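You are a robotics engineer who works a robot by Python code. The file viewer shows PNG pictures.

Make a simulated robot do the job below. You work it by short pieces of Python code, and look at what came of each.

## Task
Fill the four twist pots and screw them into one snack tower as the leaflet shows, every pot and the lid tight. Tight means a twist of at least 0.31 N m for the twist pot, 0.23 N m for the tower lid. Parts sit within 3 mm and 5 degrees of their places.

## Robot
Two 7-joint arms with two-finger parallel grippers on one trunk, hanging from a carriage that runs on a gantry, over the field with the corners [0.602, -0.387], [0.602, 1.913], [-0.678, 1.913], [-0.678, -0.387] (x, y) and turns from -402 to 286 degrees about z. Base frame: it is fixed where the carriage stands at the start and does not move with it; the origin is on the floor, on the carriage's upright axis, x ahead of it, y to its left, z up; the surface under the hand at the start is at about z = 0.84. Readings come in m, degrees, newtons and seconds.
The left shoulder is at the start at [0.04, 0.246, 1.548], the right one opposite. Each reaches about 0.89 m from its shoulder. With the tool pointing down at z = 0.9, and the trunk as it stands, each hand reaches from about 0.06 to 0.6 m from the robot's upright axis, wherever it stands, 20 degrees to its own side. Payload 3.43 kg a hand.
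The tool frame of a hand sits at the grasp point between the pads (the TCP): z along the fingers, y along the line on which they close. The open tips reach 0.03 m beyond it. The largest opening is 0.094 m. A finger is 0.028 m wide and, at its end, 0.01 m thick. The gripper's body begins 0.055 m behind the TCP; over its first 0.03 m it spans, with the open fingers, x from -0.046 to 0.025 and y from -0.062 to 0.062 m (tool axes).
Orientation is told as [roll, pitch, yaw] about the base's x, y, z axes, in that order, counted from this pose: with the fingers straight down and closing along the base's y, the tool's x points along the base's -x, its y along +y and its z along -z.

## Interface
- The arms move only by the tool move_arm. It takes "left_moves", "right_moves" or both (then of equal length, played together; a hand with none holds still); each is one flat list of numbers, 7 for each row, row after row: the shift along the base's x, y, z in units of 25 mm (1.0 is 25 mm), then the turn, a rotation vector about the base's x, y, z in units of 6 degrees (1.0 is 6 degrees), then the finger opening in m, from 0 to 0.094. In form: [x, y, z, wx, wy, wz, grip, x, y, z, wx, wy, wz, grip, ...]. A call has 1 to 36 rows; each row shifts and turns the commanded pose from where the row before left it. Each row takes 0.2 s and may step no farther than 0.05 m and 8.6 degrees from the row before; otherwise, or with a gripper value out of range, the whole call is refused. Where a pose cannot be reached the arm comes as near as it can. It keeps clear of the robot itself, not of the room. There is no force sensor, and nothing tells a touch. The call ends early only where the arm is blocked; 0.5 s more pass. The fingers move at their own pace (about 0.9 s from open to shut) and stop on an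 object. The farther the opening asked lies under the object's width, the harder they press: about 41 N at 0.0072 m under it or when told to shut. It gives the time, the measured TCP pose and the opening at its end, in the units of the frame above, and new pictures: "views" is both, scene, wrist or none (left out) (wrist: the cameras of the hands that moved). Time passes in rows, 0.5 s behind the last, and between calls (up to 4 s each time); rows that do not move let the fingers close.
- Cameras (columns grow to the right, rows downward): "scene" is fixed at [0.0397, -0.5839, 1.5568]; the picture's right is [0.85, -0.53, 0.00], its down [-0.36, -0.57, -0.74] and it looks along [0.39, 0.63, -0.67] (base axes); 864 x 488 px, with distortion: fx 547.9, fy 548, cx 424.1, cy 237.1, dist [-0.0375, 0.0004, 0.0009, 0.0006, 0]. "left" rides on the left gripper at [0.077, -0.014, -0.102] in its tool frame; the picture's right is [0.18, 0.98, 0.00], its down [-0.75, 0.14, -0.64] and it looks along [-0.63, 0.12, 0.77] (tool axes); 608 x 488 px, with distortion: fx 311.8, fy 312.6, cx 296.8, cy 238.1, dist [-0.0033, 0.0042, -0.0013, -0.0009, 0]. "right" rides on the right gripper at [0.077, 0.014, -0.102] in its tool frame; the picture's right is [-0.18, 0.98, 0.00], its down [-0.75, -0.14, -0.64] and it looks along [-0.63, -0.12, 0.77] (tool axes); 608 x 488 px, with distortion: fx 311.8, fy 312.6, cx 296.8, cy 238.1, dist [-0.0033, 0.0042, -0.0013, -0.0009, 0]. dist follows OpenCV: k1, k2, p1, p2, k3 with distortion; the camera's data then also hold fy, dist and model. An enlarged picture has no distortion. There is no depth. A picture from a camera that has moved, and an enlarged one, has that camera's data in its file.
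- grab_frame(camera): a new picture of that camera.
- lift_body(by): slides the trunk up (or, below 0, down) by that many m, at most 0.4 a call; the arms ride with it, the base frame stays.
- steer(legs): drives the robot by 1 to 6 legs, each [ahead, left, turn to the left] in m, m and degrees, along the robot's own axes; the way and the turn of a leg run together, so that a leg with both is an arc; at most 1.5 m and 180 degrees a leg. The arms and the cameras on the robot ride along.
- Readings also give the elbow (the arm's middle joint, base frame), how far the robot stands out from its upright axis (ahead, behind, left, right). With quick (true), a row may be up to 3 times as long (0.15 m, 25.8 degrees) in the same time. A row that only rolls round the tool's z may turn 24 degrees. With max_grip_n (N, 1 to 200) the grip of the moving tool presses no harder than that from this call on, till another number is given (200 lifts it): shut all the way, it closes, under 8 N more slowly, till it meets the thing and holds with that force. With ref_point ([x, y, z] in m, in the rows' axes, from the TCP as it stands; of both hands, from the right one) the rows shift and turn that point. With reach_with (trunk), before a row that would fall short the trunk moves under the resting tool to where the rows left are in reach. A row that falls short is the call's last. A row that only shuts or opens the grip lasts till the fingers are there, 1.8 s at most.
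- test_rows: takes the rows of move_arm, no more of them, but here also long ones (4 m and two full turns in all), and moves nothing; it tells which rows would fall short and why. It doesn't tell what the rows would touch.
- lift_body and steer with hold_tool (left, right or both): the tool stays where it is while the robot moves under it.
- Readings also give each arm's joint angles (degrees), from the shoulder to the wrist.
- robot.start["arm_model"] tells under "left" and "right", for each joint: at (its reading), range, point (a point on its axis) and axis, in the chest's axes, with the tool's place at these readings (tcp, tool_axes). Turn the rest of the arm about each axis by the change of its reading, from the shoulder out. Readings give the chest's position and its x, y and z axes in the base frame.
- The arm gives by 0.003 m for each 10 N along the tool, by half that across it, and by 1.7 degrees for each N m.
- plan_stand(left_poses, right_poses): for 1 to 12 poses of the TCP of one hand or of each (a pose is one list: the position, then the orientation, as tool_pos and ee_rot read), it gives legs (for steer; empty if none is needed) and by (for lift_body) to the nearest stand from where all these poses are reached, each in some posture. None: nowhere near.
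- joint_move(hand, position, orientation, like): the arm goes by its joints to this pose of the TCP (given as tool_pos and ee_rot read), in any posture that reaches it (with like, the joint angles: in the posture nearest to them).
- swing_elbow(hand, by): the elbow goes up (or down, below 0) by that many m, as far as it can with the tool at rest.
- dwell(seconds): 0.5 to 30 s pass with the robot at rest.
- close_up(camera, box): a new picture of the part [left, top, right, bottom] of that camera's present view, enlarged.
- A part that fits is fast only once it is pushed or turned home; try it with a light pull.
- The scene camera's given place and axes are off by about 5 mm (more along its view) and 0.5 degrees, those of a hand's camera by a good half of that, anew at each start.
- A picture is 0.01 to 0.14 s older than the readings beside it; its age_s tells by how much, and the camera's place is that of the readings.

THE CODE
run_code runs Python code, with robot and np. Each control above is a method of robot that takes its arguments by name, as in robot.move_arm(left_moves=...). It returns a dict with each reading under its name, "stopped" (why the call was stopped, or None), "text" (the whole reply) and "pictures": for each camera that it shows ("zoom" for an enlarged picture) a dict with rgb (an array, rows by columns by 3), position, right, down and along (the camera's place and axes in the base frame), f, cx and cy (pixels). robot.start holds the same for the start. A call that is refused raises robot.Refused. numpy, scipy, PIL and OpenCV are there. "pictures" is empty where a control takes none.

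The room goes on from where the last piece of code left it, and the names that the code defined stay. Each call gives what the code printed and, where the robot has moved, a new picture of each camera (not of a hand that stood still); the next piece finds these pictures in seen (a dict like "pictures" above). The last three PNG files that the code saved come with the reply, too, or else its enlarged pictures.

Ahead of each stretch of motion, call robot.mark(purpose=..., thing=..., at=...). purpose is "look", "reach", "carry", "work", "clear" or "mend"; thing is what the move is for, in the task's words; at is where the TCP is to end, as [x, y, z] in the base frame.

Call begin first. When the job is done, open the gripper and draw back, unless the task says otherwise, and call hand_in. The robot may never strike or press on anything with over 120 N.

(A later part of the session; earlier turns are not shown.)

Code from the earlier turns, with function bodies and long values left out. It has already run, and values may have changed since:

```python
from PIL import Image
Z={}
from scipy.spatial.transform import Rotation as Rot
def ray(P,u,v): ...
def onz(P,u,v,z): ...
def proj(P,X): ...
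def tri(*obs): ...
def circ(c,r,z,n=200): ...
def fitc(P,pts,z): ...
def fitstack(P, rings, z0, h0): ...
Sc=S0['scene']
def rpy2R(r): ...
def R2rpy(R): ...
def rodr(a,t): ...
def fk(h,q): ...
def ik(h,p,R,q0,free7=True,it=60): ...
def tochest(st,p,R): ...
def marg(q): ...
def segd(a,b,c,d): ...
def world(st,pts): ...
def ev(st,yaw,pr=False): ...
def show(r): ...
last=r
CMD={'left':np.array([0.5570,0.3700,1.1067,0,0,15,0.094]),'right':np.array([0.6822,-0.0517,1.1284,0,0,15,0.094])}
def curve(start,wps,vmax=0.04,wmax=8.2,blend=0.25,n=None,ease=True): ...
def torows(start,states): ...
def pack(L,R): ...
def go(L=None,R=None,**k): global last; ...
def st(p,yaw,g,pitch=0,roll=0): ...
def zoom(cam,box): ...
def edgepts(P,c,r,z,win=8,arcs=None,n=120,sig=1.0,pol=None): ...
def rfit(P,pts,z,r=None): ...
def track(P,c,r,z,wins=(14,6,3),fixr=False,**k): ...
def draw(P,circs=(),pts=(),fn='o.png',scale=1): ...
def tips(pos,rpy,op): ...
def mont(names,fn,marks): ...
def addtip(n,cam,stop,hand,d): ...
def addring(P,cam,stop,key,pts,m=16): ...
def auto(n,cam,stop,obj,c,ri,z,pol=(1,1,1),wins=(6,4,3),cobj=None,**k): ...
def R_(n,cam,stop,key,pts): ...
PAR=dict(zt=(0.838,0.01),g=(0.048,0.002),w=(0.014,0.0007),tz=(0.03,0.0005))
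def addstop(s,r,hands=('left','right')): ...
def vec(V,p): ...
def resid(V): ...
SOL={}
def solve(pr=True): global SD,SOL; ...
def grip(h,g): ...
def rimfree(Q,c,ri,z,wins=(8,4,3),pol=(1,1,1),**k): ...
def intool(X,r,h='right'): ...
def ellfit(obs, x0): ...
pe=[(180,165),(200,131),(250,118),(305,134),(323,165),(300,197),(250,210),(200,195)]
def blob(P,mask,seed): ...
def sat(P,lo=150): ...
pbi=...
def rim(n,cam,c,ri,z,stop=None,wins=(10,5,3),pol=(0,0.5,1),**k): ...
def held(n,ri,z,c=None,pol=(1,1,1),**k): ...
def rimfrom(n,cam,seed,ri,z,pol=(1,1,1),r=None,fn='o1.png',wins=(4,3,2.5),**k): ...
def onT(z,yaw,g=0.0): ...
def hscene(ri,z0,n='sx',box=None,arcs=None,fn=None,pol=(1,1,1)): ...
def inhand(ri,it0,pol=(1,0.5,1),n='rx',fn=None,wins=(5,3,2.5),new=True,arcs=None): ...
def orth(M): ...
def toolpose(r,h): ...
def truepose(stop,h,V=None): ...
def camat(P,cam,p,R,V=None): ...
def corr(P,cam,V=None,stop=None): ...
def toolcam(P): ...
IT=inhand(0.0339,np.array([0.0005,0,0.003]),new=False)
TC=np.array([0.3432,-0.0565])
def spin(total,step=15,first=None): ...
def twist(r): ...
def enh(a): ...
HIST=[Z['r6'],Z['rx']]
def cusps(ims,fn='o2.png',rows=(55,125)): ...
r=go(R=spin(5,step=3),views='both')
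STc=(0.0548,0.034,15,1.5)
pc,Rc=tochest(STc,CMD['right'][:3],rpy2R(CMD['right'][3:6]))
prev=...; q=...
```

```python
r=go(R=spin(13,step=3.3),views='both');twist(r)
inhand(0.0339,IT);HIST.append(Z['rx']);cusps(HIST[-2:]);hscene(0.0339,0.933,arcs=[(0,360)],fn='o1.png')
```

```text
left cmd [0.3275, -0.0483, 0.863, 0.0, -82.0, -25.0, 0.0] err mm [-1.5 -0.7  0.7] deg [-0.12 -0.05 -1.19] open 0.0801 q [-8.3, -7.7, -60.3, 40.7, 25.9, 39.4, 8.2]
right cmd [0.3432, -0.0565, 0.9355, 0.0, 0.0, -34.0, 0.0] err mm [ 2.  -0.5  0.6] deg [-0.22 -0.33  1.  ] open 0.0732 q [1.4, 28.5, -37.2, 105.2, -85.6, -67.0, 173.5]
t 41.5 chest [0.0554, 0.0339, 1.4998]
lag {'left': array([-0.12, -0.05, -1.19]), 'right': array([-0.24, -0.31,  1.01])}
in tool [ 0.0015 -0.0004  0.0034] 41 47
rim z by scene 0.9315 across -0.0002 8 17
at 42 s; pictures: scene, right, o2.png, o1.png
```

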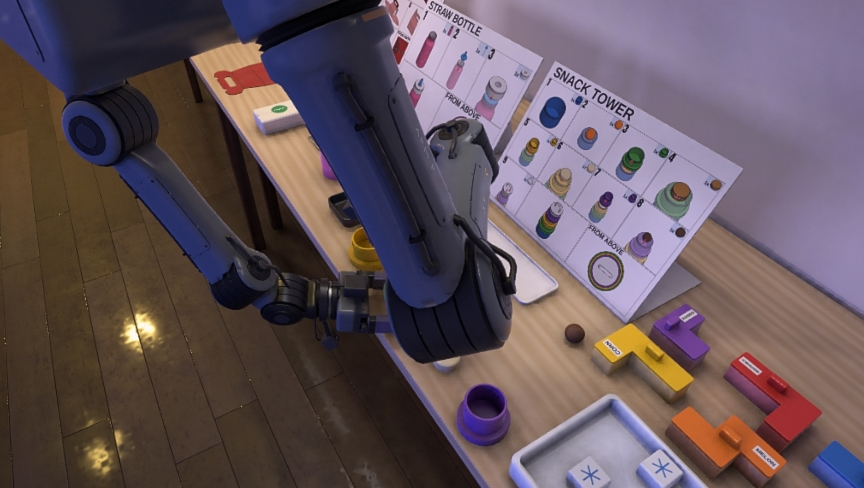

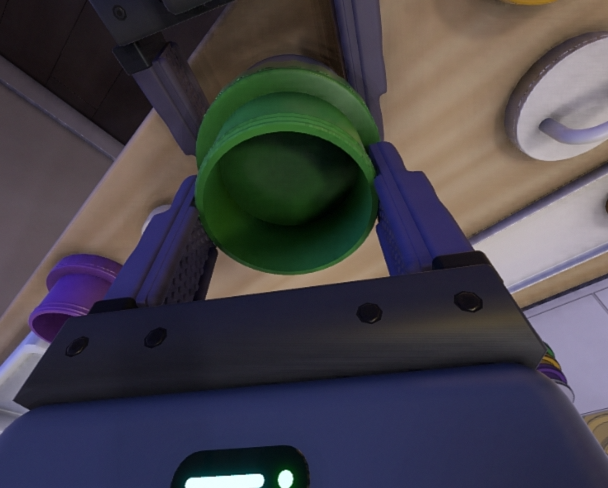

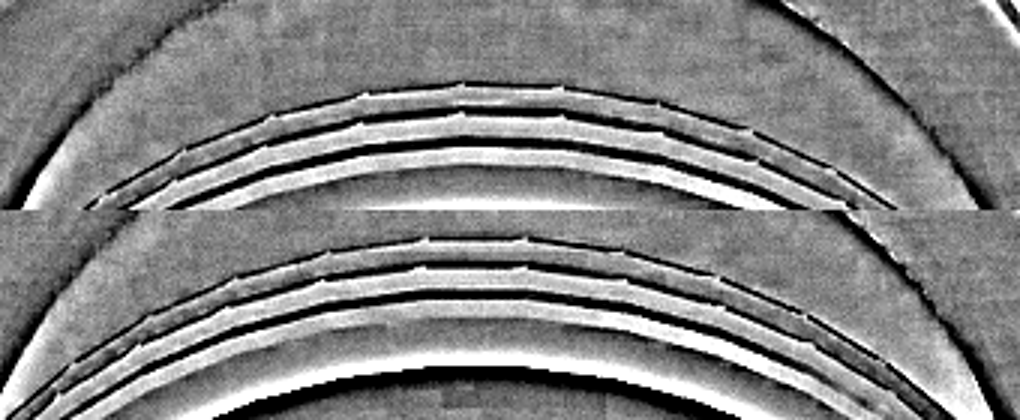

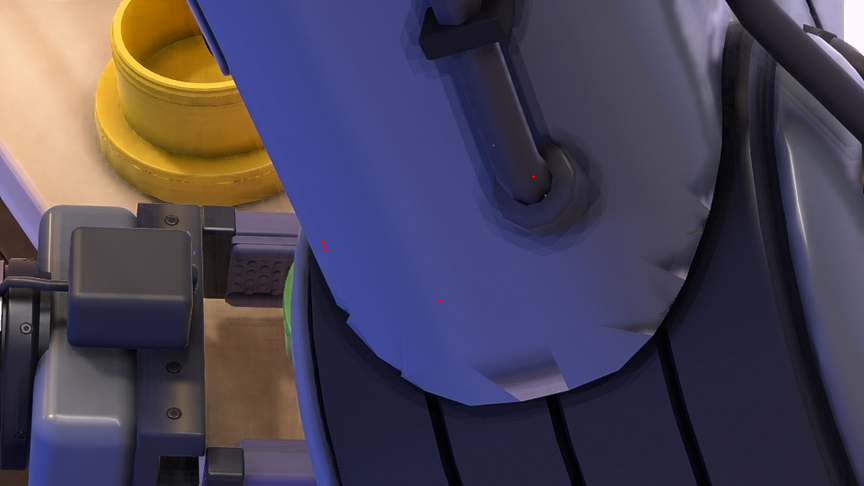

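```python
robot.mark(purpose='clear',thing='green twist pot',at=[*TC,0.985])
o=grip('right',0.088);up=st((TC[0]+0.002,TC[1]+0.002,0.99),-22,0.088)
print(robot.test_rows(**pack(None,[o]+curve(o,[up],vmax=0.025)))['text'])
r=go(R=[o],views='none');twist(r)
BI=np.array([0.5512,0.0970])
qa,e=ik('right',*tochest(STc,up[:3],rpy2R(up[3:6])),last['right_joint angles'],it=9);print(qa,e)
qb,e=ik('right',*tochest(STc,[*BI,0.96],rpy2R([0,0,20])),[20,-7,-20,53,-4,-74,20]);print(qb,e)
Rz15=Rot.from_euler('z',15,degrees=True).as_matrix()
for s in np.linspace(0,1,9):
    t,R,pts,_=fk('right',qa+s*(qb-qa));W=world(STc,np.array([t,t+0.03*R[:,2],pts[3]]));print(round(s,2),W.round(3).tolist(),R2rpy(Rz15@R).round(0))
```

```text
right hand would fall short: row 2, 3, 4, 5 (row 2: joint 5, 7 at its end (1 is at the shoulder); short by 0.013 m and 2.0 degrees; another posture of the arm reaches the last pose; with reach_with the robot looks for a place from which the rows are in reach)
left cmd [0.3275, -0.0483, 0.863, 0.0, -82.0, -25.0, 0.0] err mm [-1.6 -0.6  0.4] deg [ 0.05 -0.02 -0.1 ] open 0.0801 q [-8.8, -8.5, -59.5, 40.3, 26.7, 39.5, 7.9]
right cmd [0.3432, -0.0565, 0.9355, 0.0, 0.0, -34.0, 0.088] err mm [ 0.2 -0.7 -0.9] deg [ 0.53 -0.11  0.1 ] open 0.0876 q [0.7, 29.0, -37.1, 105.3, -82.8, -66.4, 171.8]
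t 42.5 chest [0.0552, 0.034, 1.4995]
lag {'left': array([ 0.05, -0.02, -0.1 ]), 'right': array([ 0.53, -0.11,  0.1 ])}
[  26.2644   38.5019  -65.0502  115.2275  -84.      -50.4719 -166.9806] 0.05384595262354421
[ 16.7279  -5.3473 -18.0635  71.6532 -17.5762 -89.1524  31.3816] 1.4193720978013288e-16
0.0 [[0.352, -0.032, 0.992], [0.352, -0.029, 0.962], [0.338, -0.34, 1.252]] [  4.   1. -27.]
0.12 [[0.401, 0.026, 0.998], [0.405, 0.031, 0.969], [0.335, -0.314, 1.236]] [ 11.   6. -64.]
0.25 [[0.45, 0.069, 1.009], [0.457, 0.076, 0.98], [0.33, -0.286, 1.222]] [  10.   16. -102.]
0.38 [[0.496, 0.096, 1.019], [0.506, 0.103, 0.991], [0.324, -0.258, 1.21]] [  -0.   23. -143.]
0.5 [[0.535, 0.11, 1.023], [0.546, 0.116, 0.996], [0.315, -0.231, 1.201]] [-13.  20. 175.]
0.62 [[0.563, 0.112, 1.019], [0.574, 0.116, 0.992], [0.305, -0.203, 1.194]] [-20.   9. 135.]
0.75 [[0.577, 0.107, 1.006], [0.585, 0.11, 0.978], [0.294, -0.175, 1.189]] [-17.  -3.  97.]
0.88 [[0.573, 0.101, 0.985], [0.578, 0.101, 0.956], [0.281, -0.148, 1.186]] [-7. -6. 58.]
1.0 [[0.551, 0.097, 0.96], [0.551, 0.097, 0.93], [0.267, -0.121, 1.186]] [ 0. -0. 20.]
at 43 s; pictures: scene, right
```

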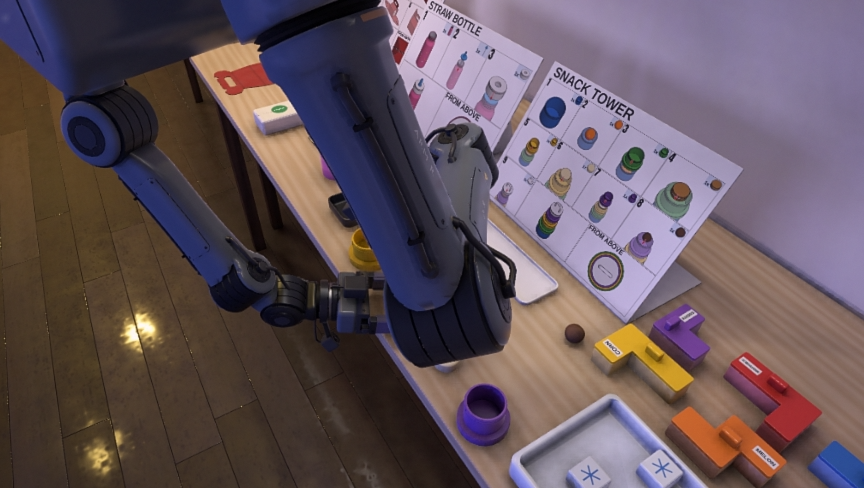

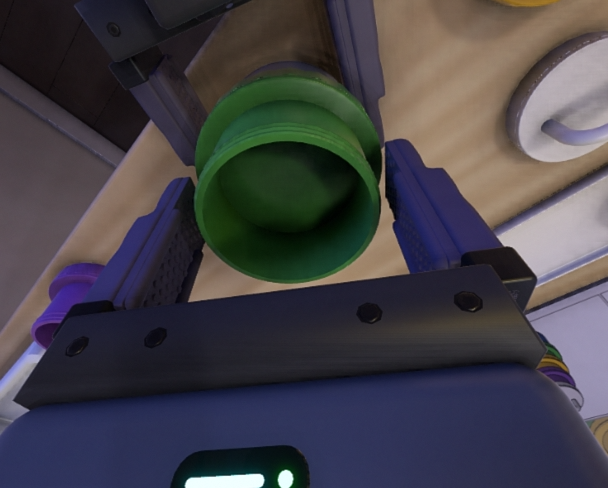

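```python
for yw,zz in[(0,0.985),(10,0.985),(20,0.985)]:
    Rp=curve(CMD['right'],[st((*TC,0.945),-18,0.09),st((TC[0]+0.002,TC[1]+0.001,zz),yw,0.09)],vmax=0.02)
    print(yw,len(Rp),robot.test_rows(**pack(None,Rp))['text'])
```

```text
0 6 every row is in reach
10 7 every row is in reach
20 8 every row is in reach
at 43 s; pictures: scene
```

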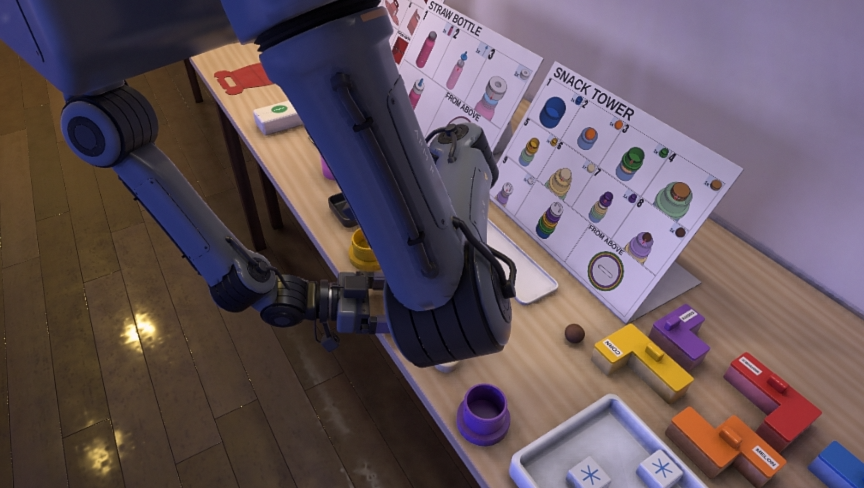

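```python
Rp=curve(CMD['right'],[st((*TC,0.945),-16,0.09),st((TC[0]+0.002,TC[1]+0.001,0.985),10,0.09)],vmax=0.02)
r=go(R=Rp,views='both')
qa=np.array(r['right_joint angles'])
qb,e=ik('right',*tochest(STc,[*BI,0.955],rpy2R([0,0,35])),[20,-7,-20,53,0,-74,5]);print(qb,e)
for s in np.linspace(0,1,9):
    t,R,pts,_=fk('right',qa+s*(qb-qa));W=world(STc,np.array([t,t+0.03*R[:,2],pts[3]]));print(round(s,2),W.round(3).tolist(),R2rpy(Rz15@R).round(0))
```

```text
left cmd [0.3275, -0.0483, 0.863, 0.0, -82.0, -25.0, 0.0] err mm [-1.4 -0.8  0.4] deg [ 0.02 -0.12 -0.2 ] open 0.0801 q [-8.9, -8.2, -59.7, 40.7, 26.7, 39.1, 7.9]
right cmd [0.3452, -0.0555, 0.985, 0.0, 0.0, 10.0, 0.09] err mm [ 1.  -1.4 -0.2] deg [ 0.03 -0.2  -0.4 ] open 0.0896 q [32.6, 40.4, -74.5, 115.4, -84.1, -48.2, 161.5]
t 44.2 chest [0.0553, 0.034, 1.4989]
[ 16.8352  -5.2383 -18.3969  70.7745 -16.8276 -88.3064  15.9139] 1.3893523537234966e-16
0.0 [[0.345, -0.056, 0.985], [0.345, -0.056, 0.955], [0.359, -0.343, 1.271]] [-0. -0. 10.]
0.12 [[0.393, 0.013, 0.991], [0.397, 0.017, 0.962], [0.356, -0.315, 1.252]] [ 5. -8. 15.]
0.25 [[0.443, 0.067, 1.004], [0.45, 0.073, 0.975], [0.35, -0.287, 1.236]] [  7. -16.  19.]
0.38 [[0.492, 0.103, 1.017], [0.501, 0.11, 0.99], [0.341, -0.259, 1.221]] [  6. -22.  22.]
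0.5 [[0.534, 0.121, 1.026], [0.545, 0.127, 0.999], [0.33, -0.231, 1.209]] [  2. -25.  24.]
0.62 [[0.565, 0.124, 1.024], [0.576, 0.129, 0.997], [0.317, -0.203, 1.2]] [ -2. -23.  27.]
0.75 [[0.581, 0.117, 1.01], [0.59, 0.119, 0.982], [0.302, -0.175, 1.193]] [ -4. -18.  29.]
0.88 [[0.577, 0.106, 0.986], [0.582, 0.107, 0.956], [0.286, -0.148, 1.188]] [ -4. -10.  31.]
1.0 [[0.551, 0.097, 0.955], [0.551, 0.097, 0.925], [0.268, -0.121, 1.187]] [ 0.  0. 35.]
at 44 s; pictures: scene, right
```

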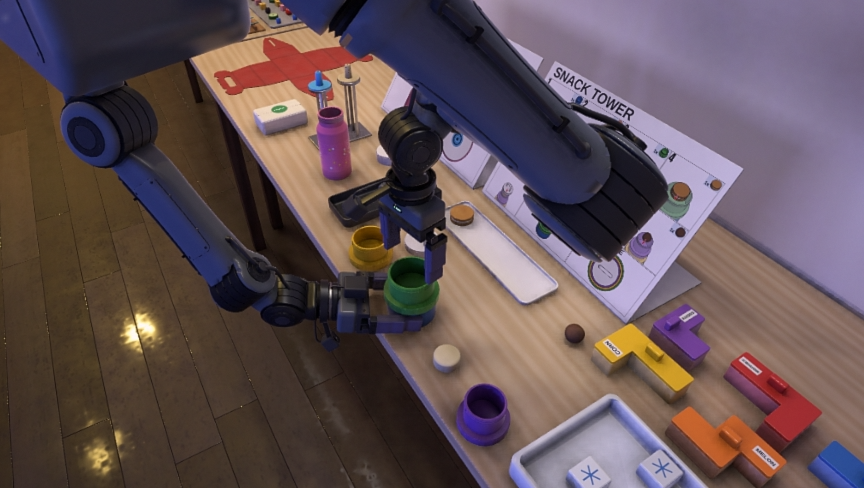

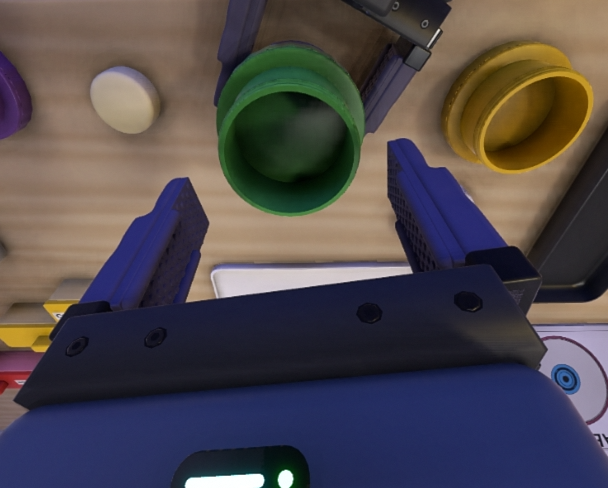

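```python
addstop('8',r,('right',))
Z['r8']=zoom('right',[200,35,385,225]);Z['r8y']=zoom('right',[430,35,608,185]);Z['s8']=zoom('scene',[340,245,484,335])
c,r_,pts=rim('r8','right',TC,0.0338,0.933,wins=(8,4,3),pol=(1,0.5,1));draw(Z['r8'],[],pts,'o1.png')
PAR['T2_x']=(TC[0],0.01);PAR['T2_y']=(TC[1],0.01);PAR['T2_z']=(0.043,0.01);addring(Z['r8'],'right','8',('T2','gr_ri','gr_h'),pts)
c,r_,pts=rim('s8','scene',TC,0.0338,0.933,wins=(6,4,3),pol=(1,0.5,1),arcs=[(80,350)]);addring(Z['s8'],'scene','8',('T2','gr_ri','gr_h'),pts);draw(Z['s8'],[],pts,'o2.png')
c,r_,pts=rim('r8y','right',(SOL['ye_x'],SOL['ye_y']),0.0298,0.887,wins=(6,4,3),pol=(1,1,0));addring(Z['r8y'],'right','8',('ye','ye_ri','ye_h'),pts);draw(Z['r8y'],[],pts,'o3.png')
solve(False);print({k:round(SOL[k],4) for k in['T2_x','T2_y','T2_z','zt','ye_x','ye_y','ye_h','gr_h']})
robot.mark(purpose='reach',thing='biscuit',at=[*BI,0.955])
r=robot.joint_move(hand='right',position=[*BI,0.955],orientation=[0,0,35],like=[float(x) for x in qb]);show(r);last=r
CMD['right']=st((*BI,0.955),35,0.09)
```

```text
r8 [ 0.3432 -0.0569] 0.03372 120 120
s8 [ 0.3436 -0.0569] 0.03401 68 68
r8y [0.3462 0.0984] 0.02977 120 120
cost 76.84113433635336 488
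{'T2_x': np.float64(0.3434), 'T2_y': np.float64(-0.0571), 'T2_z': np.float64(0.0427), 'zt': np.float64(0.8413), 'ye_x': np.float64(0.3463), 'ye_y': np.float64(0.0983), 'ye_h': np.float64(0.0457), 'gr_h': np.float64(0.0491)}
stopped None
time 47.7
left_tool_pos [0.326, -0.0491, 0.8634]
left_ee_rot [0.5, -82.1, -25.7]
left_opening 0.0801
left_joint angles [-8.8, -8.3, -59.7, 40.7, 26.7, 39.2, 7.9]
right_tool_pos [0.5514, 0.0972, 0.9552]
right_ee_rot [-0.1, 0.1, 34.8]
right_opening 0.0896
right_joint angles [17.3, -5.0, -18.2, 70.2, -20.6, -88.2, 19.5]
robot x, y, heading [0.0533, 0.0372, 15.0]
chest position [0.0552, 0.034, 1.499]
at 48 s; pictures: scene, right, o1.png, o2.png, o3.png
```

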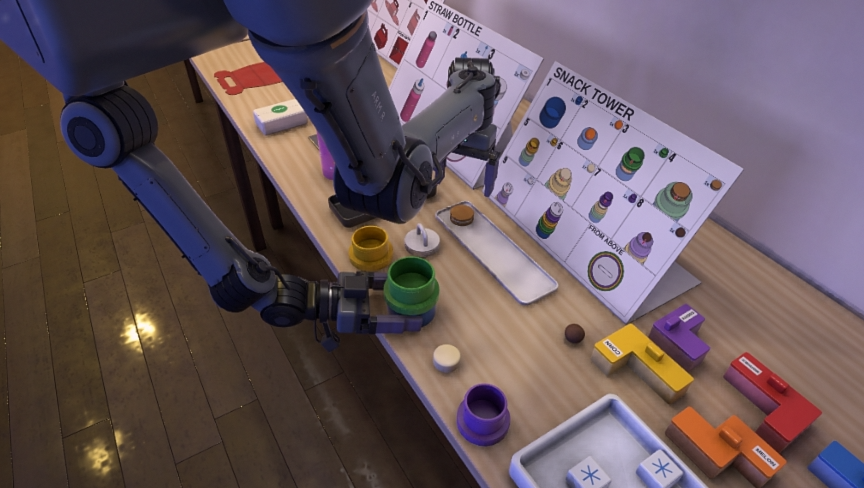

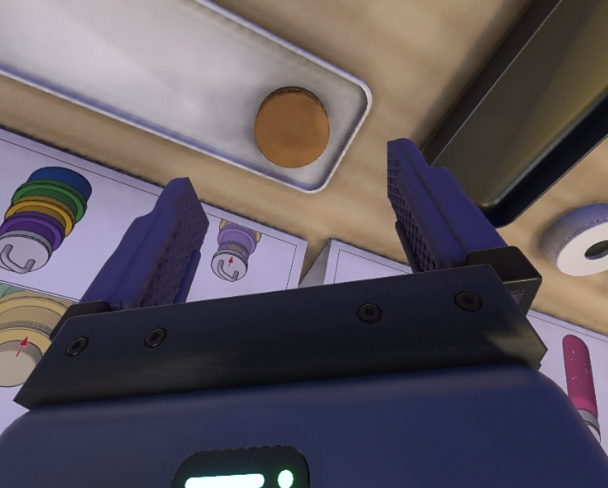

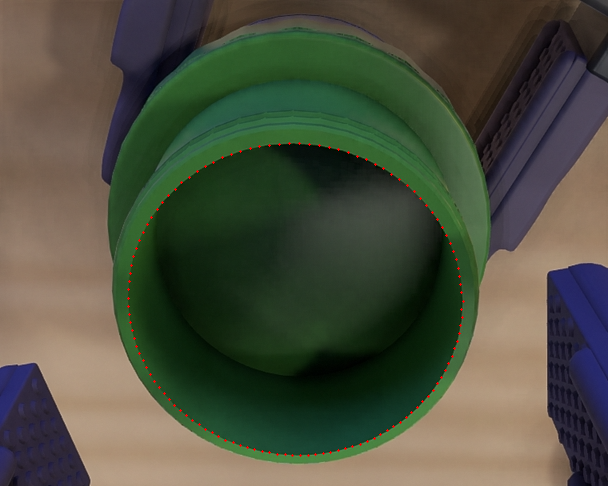

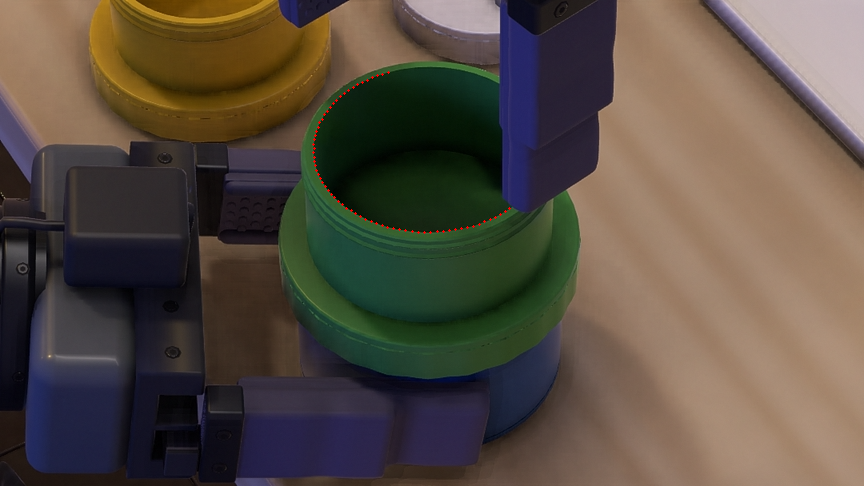

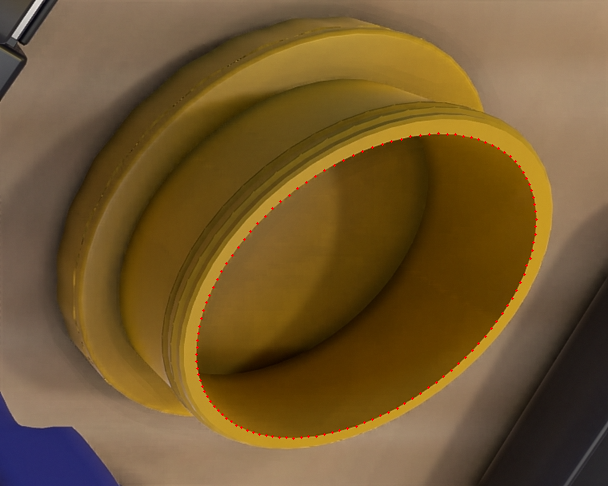

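```python
r['pictures']={'right':seen['right']};addstop('9',r,('right',))
Z['r9']=zoom('right',[235,70,385,195]);Q9=corr(Z['r9'],'right',stop='9')
Qbi=corr(Z['r_bi'],'right',stop='4');Qe=corr(Z['e'],'scene')
for z in(0.857,0.859,0.861):
    c,r_,pts,n_=track(Q9,BI,0.0238,z,wins=(10,4,3),arcs=[(-50,120)]);print(z,c,r_,len(pts),'|',fitc(Qbi,pbi,z)[:2],fitc(Qe,pe,z)[:2])
draw(Z['r9'],[],pts,'o1.png')
```

```text
0.857 [0.5523 0.097 ] 0.024450457534881603 57 | (array([0.5506, 0.0994]), np.float64(0.024213529560197202)) (array([0.5534, 0.1007]), np.float64(0.02415527850929185))
0.859 [0.5516 0.0968] 0.024195300304567412 57 | (array([0.5509, 0.0977]), np.float64(0.02396902943336367)) (array([0.5519, 0.0988]), np.float64(0.02408583487085641))
0.861 [0.5508 0.0965] 0.02395838128953996 57 | (array([0.5512, 0.0961]), np.float64(0.023724529306537238)) (array([0.5504, 0.0968]), np.float64(0.024016391232434802))
at 48 s; pictures: o1.png
```

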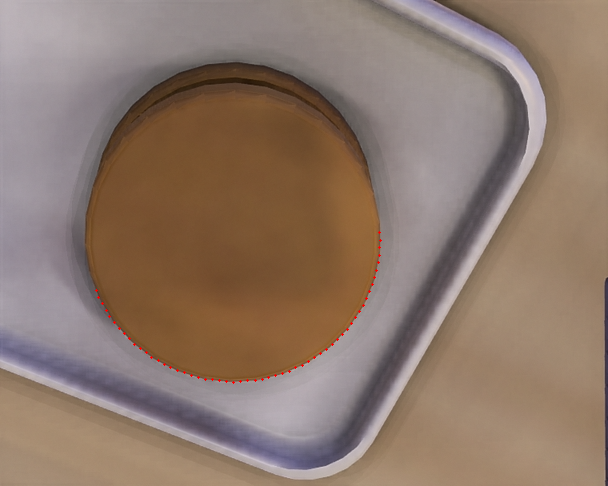

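```python
BI=np.array([0.551,0.0966]);tp=[*BI,0.883]
Rp=curve(CMD['right'],[st(tp,40,0.062)],vmax=0.028);g=Rp[-1].copy();g[6]=0;Rp.append(g)
robot.mark(purpose='reach',thing='biscuit',at=tp)
r=go(R=Rp,max_grip_n=9,views='both')
Z['r10']=zoom('right',[215,110,365,260])
```

```text
left cmd [0.3275, -0.0483, 0.863, 0.0, -82.0, -25.0, 0.0] err mm [-1.5 -0.8  0.4] deg [ 0.01 -0.11 -0.2 ] open 0.0801 q [-8.9, -8.1, -59.8, 41.0, 26.7, 39.0, 7.9]
right cmd [0.551, 0.0966, 0.883, 0.0, 0.0, 40.0, 0.0] err mm [ 1.8  0.1 -1.2] deg [ 0.   0.  -0.1] open 0.0471 q [20.8, -4.4, -22.4, 54.5, -15.3, -75.0, 12.2]
t 51.4 chest [0.0549, 0.0344, 1.5002]
at 51 s; pictures: scene, right, 124_zoom.png
```

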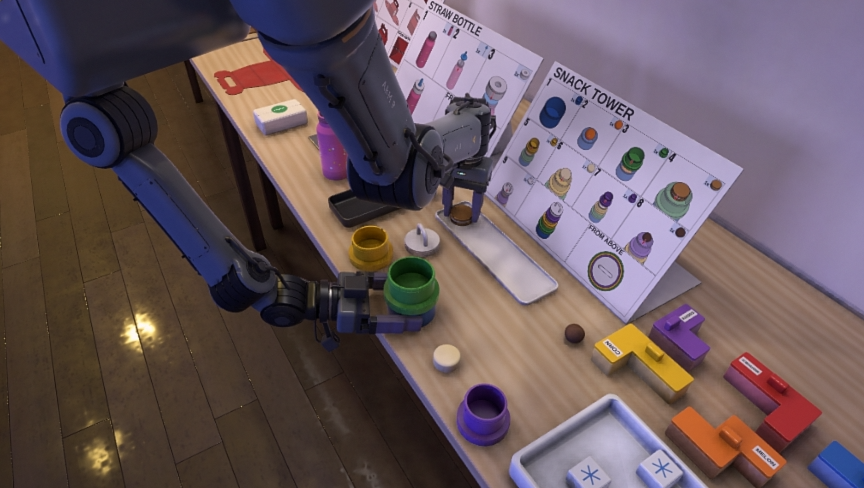

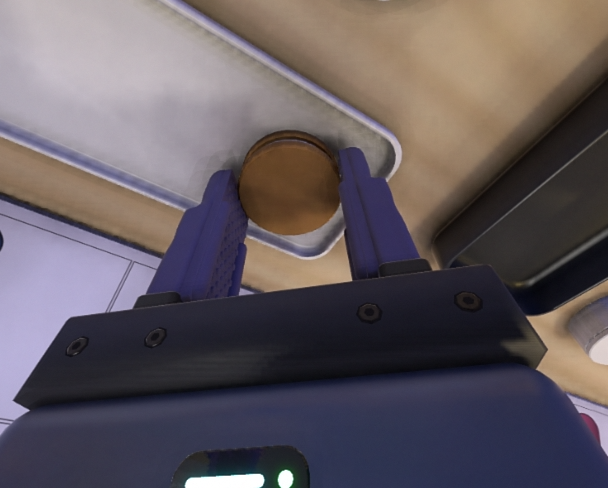

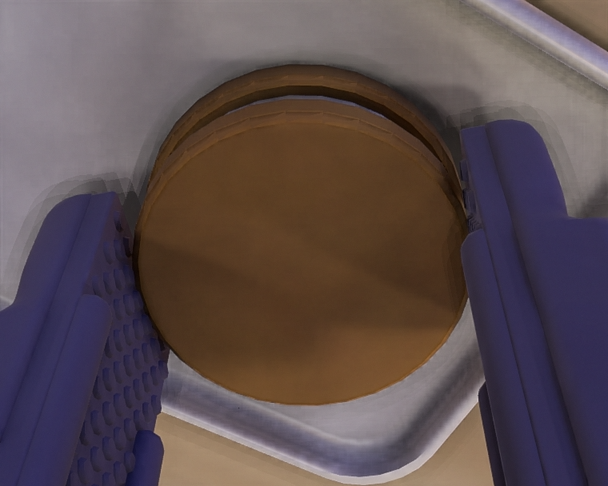

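```python
TC=np.array([0.3433,-0.0569]);tp=[*TC,0.965]
Rp=curve(CMD['right'],[st((BI[0]-0.004,BI[1]-0.003,0.95),50,0),st((0.42,0.0,1.01),88,0),st((*TC,1.005),108,0),st(tp,115,0)],vmax=0.035,blend=0.4)
print(np.array(Rp)[:,[0,1,2,5]]);t=robot.test_rows(**pack(None,Rp))['text'];print(t)
if 'every row' in t:
    robot.mark(purpose='carry',thing='biscuit',at=tp)
    r=go(R=Rp,views='both');Z['r11']=zoom('right',[195,70,395,260])
```

```text
[[  0.5498   0.0957   0.9027  42.9352]
 [  0.5458   0.0927   0.9349  48.2345]
 [  0.5269   0.0788   0.9572  55.7062]
 [  0.5029   0.0611   0.9709  63.2054]
 [  0.4781   0.0428   0.9825  70.605 ]
 [  0.4533   0.0245   0.9937  78.0071]
 [  0.4278   0.0057   1.0027  85.3984]
 [  0.4018  -0.0135   1.0078  92.6852]
 [  0.3754  -0.0331   1.0071  99.6349]
 [  0.35    -0.0519   1.0015 106.9336]
 [  0.3433  -0.0569   0.9798 112.4116]
 [  0.3433  -0.0569   0.965  115.    ]]
every row is in reach
left cmd [0.3275, -0.0483, 0.863, 0.0, -82.0, -25.0, 0.0] err mm [-1.6 -0.8  0.4] deg [ 0.11  0.06 -0.1 ] open 0.0801 q [-8.8, -8.3, -59.7, 40.6, 26.7, 39.3, 7.9]
right cmd [0.3433, -0.0569, 0.965, 0.0, 0.0, 115.0, 0.0] err mm [0.1 0.8 0. ] deg [-0.14 -0.18  0.1 ] open 0.0471 q [-23.9, -0.3, -3.1, 115.1, -55.7, -92.1, -41.9]
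t 54.3 chest [0.0546, 0.0339, 1.4993]
at 54 s; pictures: scene, right, 128_zoom.png
```

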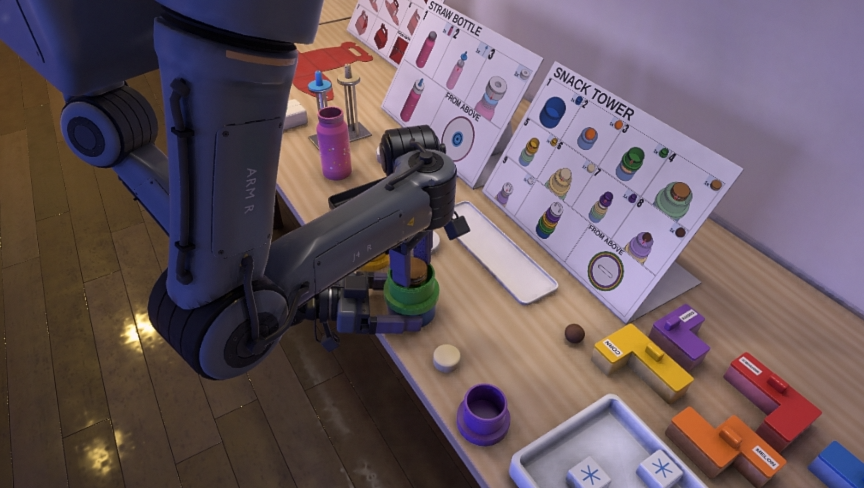

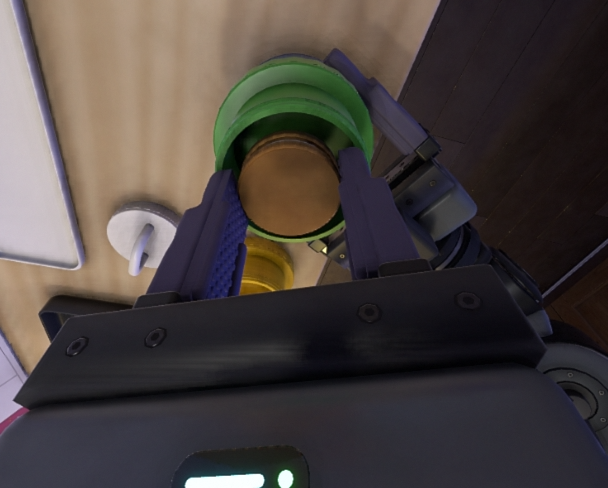

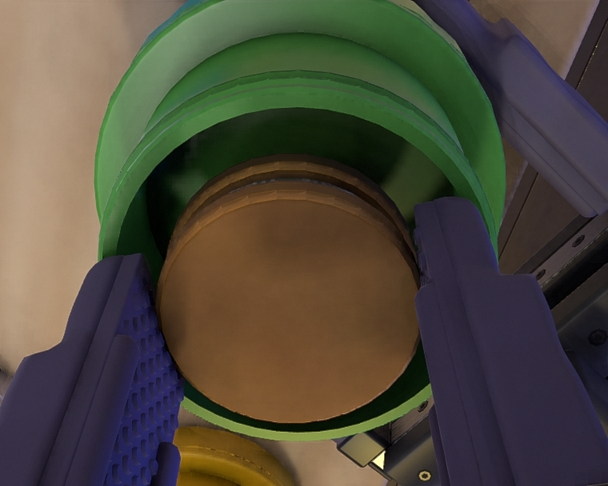

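```python
robot.mark(purpose='clear',thing='biscuit',at=tp)
r=go(R=[grip('right',0.055)],views='both');Z['r12']=zoom('right',[195,70,395,260])
YE=np.array([SOL['ye_x'],SOL['ye_y']]);tp=[*YE,0.891]
Rp=curve(CMD['right'],[st((TC[0],TC[1]+0.003,0.992),125,0.065),st((*YE,0.975),190,0.084),st(tp,207,0.084)],vmax=0.032,blend=0.35)
g=Rp[-1].copy();g[6]=0;Rp.append(g);print(np.array(Rp)[:,[0,1,2,5,6]]);print(robot.test_rows(**pack(None,Rp))['text'])
```

```text
left cmd [0.3275, -0.0483, 0.863, 0.0, -82.0, -25.0, 0.0] err mm [-1.6 -0.8  0.4] deg [ 0.09  0.07 -0.2 ] open 0.0801 q [-8.8, -8.3, -59.7, 40.6, 26.7, 39.3, 7.9]
right cmd [0.3433, -0.0569, 0.965, 0.0, 0.0, 115.0, 0.055] err mm [ 0.   0.7 -0.1] deg [-0.14 -0.18  0.1 ] open 0.0551 q [-23.9, -0.3, -3.1, 115.1, -55.7, -92.0, -41.9]
t 55.0 chest [0.0546, 0.0338, 1.4992]
[[  0.3433  -0.0555   0.978  119.8153   0.0598]
 [  0.3434  -0.0465   0.9901 127.8408   0.0656]
 [  0.3438  -0.0285   0.9892 135.8663   0.0682]
 [  0.3442  -0.0097   0.9871 143.8918   0.0705]
 [  0.3446   0.0091   0.985  151.9173   0.0729]
 [  0.3449   0.0279   0.9829 159.9427   0.0752]
 [  0.3453   0.0467   0.9808 167.9682   0.0776]
 [  0.3457   0.0655   0.9786 175.9937   0.0799]
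 [  0.346    0.0827   0.9734 184.0192   0.0821]
 [  0.3463   0.0957   0.9597 192.0447   0.0837]
 [  0.3463   0.0983   0.9301 199.077    0.084 ]
 [  0.3463   0.0983   0.9051 204.1477   0.084 ]
 [  0.3463   0.0983   0.891  207.       0.084 ]
 [  0.3463   0.0983   0.891  207.       0.    ]]
every row is in reach
at 55 s; pictures: scene, right, 131_zoom.png
```

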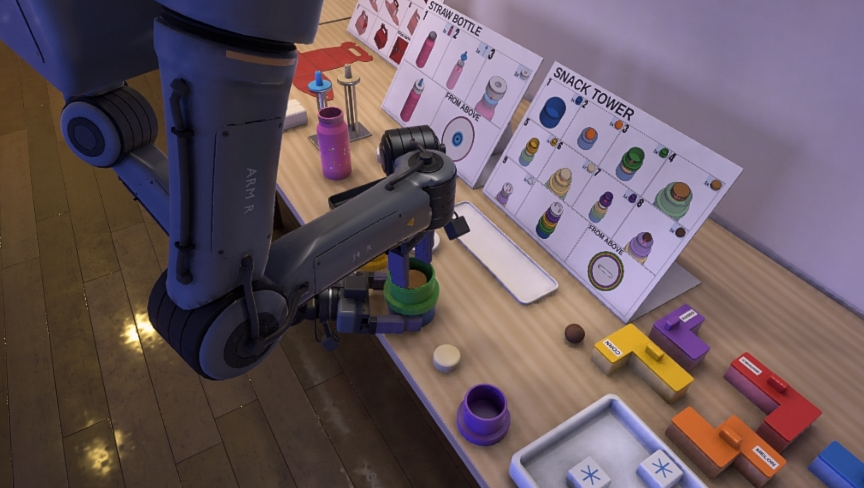

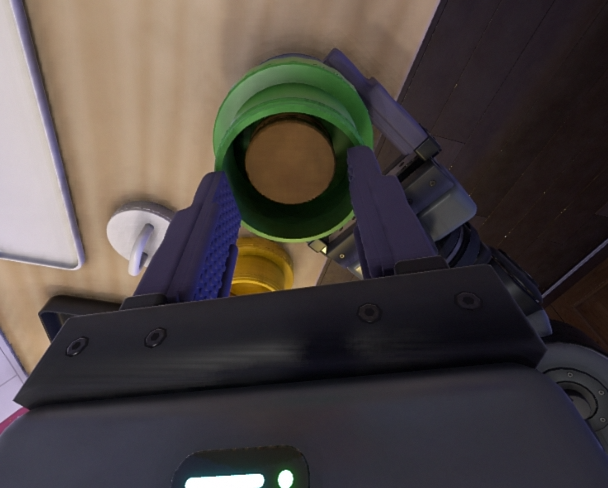

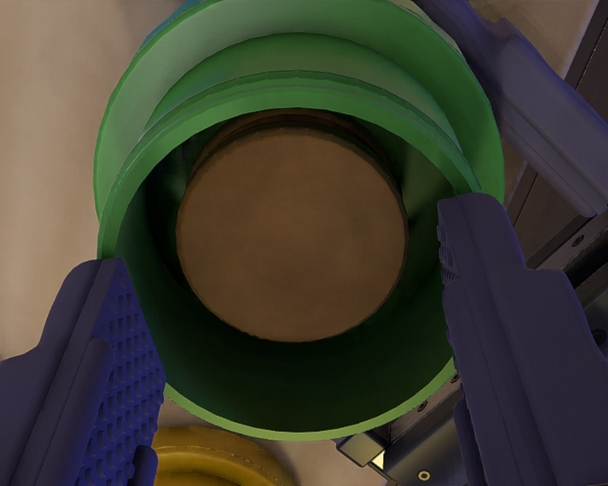

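```python
robot.mark(purpose='reach',thing='yellow twist pot',at=tp)
r=go(R=Rp,max_grip_n=20,views='both')
IT=inhand(0.0298,np.array([0.0,0,0.004]),pol=(1,1,0),wins=(8,4,2.5),fn='o1.png');HIST=[Z['rx']]
```

```text
left cmd [0.3275, -0.0483, 0.863, 0.0, -82.0, -25.0, 0.0] err mm [-1.5 -0.8  0.4] deg [ 0.06 -0.03 -0.2 ] open 0.0801 q [-8.8, -8.4, -59.6, 40.3, 26.7, 39.4, 7.9]
right cmd [0.3463, 0.0983, 0.891, 0.0, 0.0, 207.0, 0.0] err mm [-0.1 -1.1 -1.1] deg [0.22 0.   0.  ] open 0.0653 q [9.9, 9.2, -47.9, 82.0, -59.1, -74.2, -86.7]
t 59.5 chest [0.0546, 0.0339, 1.4997]
in tool [0.0011 0.0001 0.0037] 89 89
at 60 s; pictures: scene, right, o1.png
```

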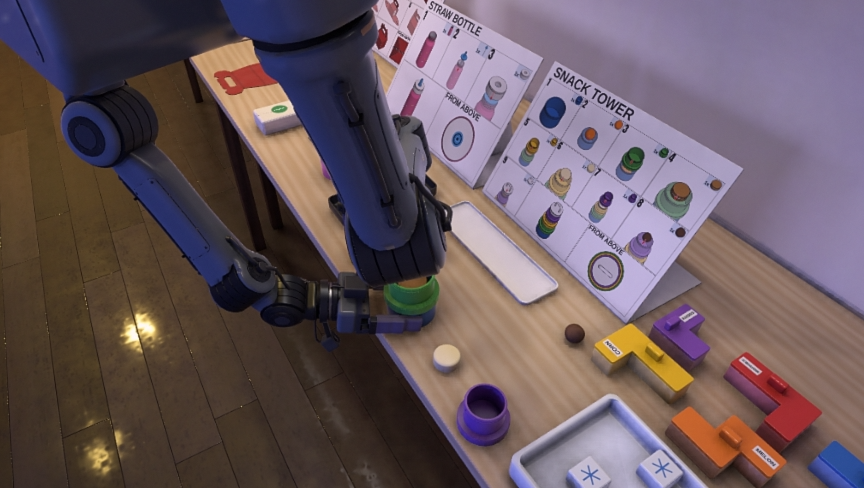

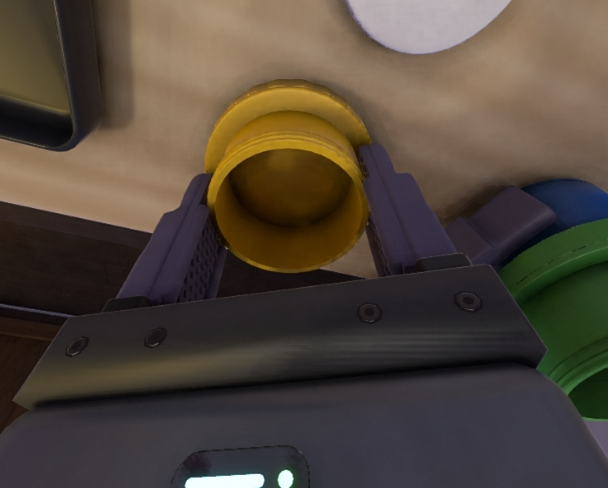

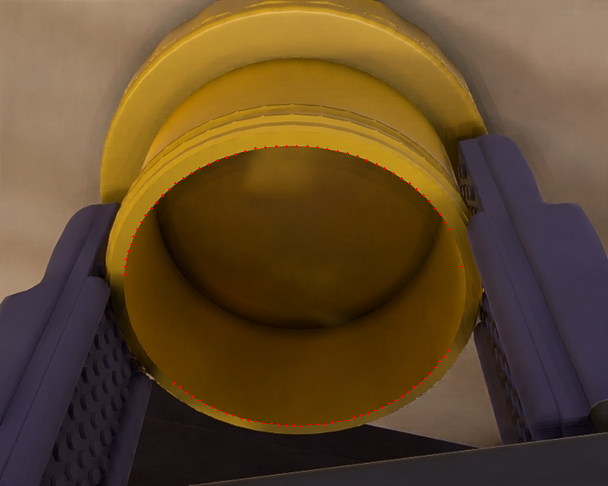

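```python
OFF=np.array([0.001,0.0,0])
def testseq(Rp,z,tot):
    s=Rp[-1].copy();s[2]=z;seq=list(Rp)+[s]
    for i in range(4):
        s=s.copy();s[5]-=tot/4;seq.append(s)
    return robot.test_rows(**pack(None,seq))['text']
for yw in(185,200,215,230):
    Rp=curve(CMD['right'],[st((YE[0],YE[1]-0.003,1.012),207+(yw-207)*0.4,0),onT(1.014,207+(yw-207)*0.9),onT(0.9875,yw)],vmax=0.032,blend=0.4)
    print(yw,len(Rp),testseq(Rp,0.9745,400))
print(np.array(Rp)[:,[0,1,2,5]])
def manifold(p,R,q0,sgn,n=60):
    pc,Rc=tochest(STc,p,R);q=np.array(q0,float);prev=None
    for k in range(n):
        for _ in range(8 if k==0 else 3):
            t,Rr,pts,axs=fk('right',q);J=np.r_[np.cross(axs,t-pts).T,0.3*axs.T];e=np.r_[pc-t,0.3*Rot.from_matrix(Rc@Rr.T).as_rotvec()];q=q+np.degrees(np.linalg.pinv(J)@e)
        if k%4==0:print(q.round(0),world(STc,pts)[3].round(3))
        nv=np.linalg.svd(J)[2][-1];nv*=np.sign(nv[6])*sgn if prev is None else np.sign(nv@prev);prev=nv;q=q+5*nv
manifold(CMD['right'][:3],rpy2R(CMD['right'][3:6]),last['right_joint angles'],-1,30)
```

```text
185 10 right hand would fall short: row 15 (row 15: joint 5, 7 at its end (1 is at the shoulder); short by 0.002 m and 28.0 degrees; another posture of the arm reaches the last pose; with reach_with the robot looks for a place from which the rows are in reach)
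200 10 right hand would fall short: row 15 (row 15: joint 5, 7 at its end (1 is at the shoulder); short by 0.0 m and 14.0 degrees; another posture of the arm reaches the last pose; with reach_with the robot looks for a place from which the rows are in reach)
215 10 every row is in reach
230 10 every row is in reach
[[  0.3463   0.0979   0.9097 208.4194]
 [  0.3463   0.0971   0.9408 210.7851]
 [  0.3463   0.0958   0.9719 213.1856]
 [  0.346    0.0817   0.9988 216.2333]
 [  0.3453   0.0535   1.0111 219.2328]
 [  0.3446   0.0225   1.013  221.6752]
 [  0.3438  -0.0086   1.0134 224.0141]
 [  0.3431  -0.0397   1.0137 226.3599]
 [  0.3426  -0.0577   1.0015 228.7844]
 [  0.3427  -0.0577   0.9875 230.    ]]
[ 10.   9. -48.  82. -59. -75. -87.] [ 0.24  -0.202  1.17 ]
[   4.    8.  -43.   84.  -49.  -79. -101.] [ 0.211 -0.203  1.164]
[   1.    7.  -41.   86.  -36.  -81. -115.] [ 0.189 -0.204  1.161]
[  -2.    6.  -41.   88.  -22.  -82. -129.] [ 0.172 -0.204  1.16 ]
[  -4.    5.  -41.   89.   -8.  -82. -143.] [ 0.159 -0.201  1.16 ]
[  -5.    4.  -42.   89.    7.  -82. -156.] [ 0.149 -0.195  1.16 ]
[  -6.    2.  -43.   88.   21.  -82. -170.] [ 0.142 -0.185  1.16 ]
[  -7.   -1.  -43.   86.   35.  -81. -184.] [ 0.135 -0.17   1.161]
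at 60 s; pictures: scene
```

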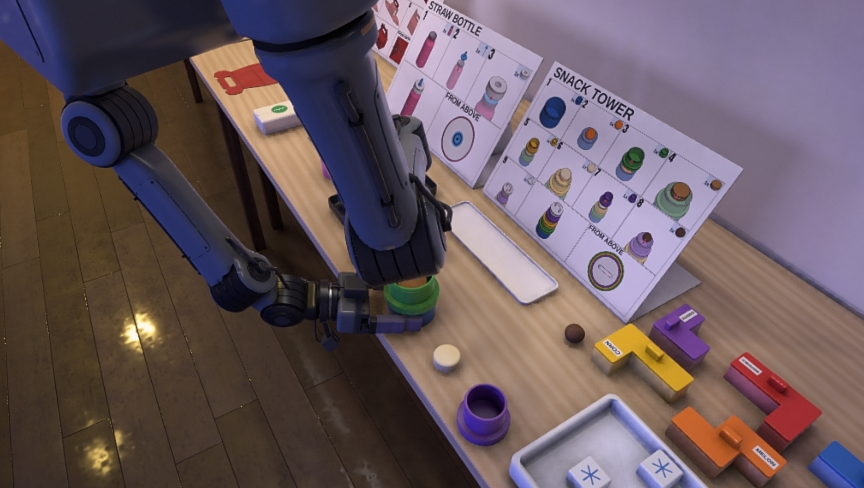

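```python
robot.mark(purpose='carry',thing='yellow twist pot',at=Rp[-1][:3].tolist())
r=go(R=Rp,views='both')
IT=inhand(0.0298,IT,pol=(1,1,0));Z['r13']=zoom('right',[185,45,400,295])
u,v=proj(corr(Sc,'scene'),[*TC,0.94])[0];Z['s13']=zoom('scene',[u-72,v-48,u+72,v+48])
def over(zs,zr,cs,fn=('o1.png','o2.png')):
    draw(corr(Z[zs],'scene'),cs,fn=fn[0],scale=1.5);draw(corr(Z[zr],'right'),cs,fn=fn[1],scale=1.5)
zr=0.9875-IT[2]
over('s13','r13',[(TC,0.0298,zr),(TC,0.0417,zr-0.0457),(TC,0.0456,0.884)])
```

```text
left cmd [0.3275, -0.0483, 0.863, 0.0, -82.0, -25.0, 0.0] err mm [-1.5 -0.7  0.4] deg [ 0.06 -0.03 -0.2 ] open 0.0801 q [-8.8, -8.4, -59.6, 40.3, 26.7, 39.4, 8.0]
right cmd [0.3427, -0.0577, 0.9875, 0.0, 0.0, 230.0, 0.0] err mm [ 0.3 -0.2 -0.2] deg [ 0.08 -0.06  0.1 ] open 0.0654 q [67.7, 36.0, -118.8, 118.9, -59.6, -35.5, -47.4]
t 63.5 chest [0.0546, 0.0339, 1.4998]
in tool [0.0011 0.0001 0.0037] 93 93
at 63 s; pictures: scene, right, o1.png, o2.png
```

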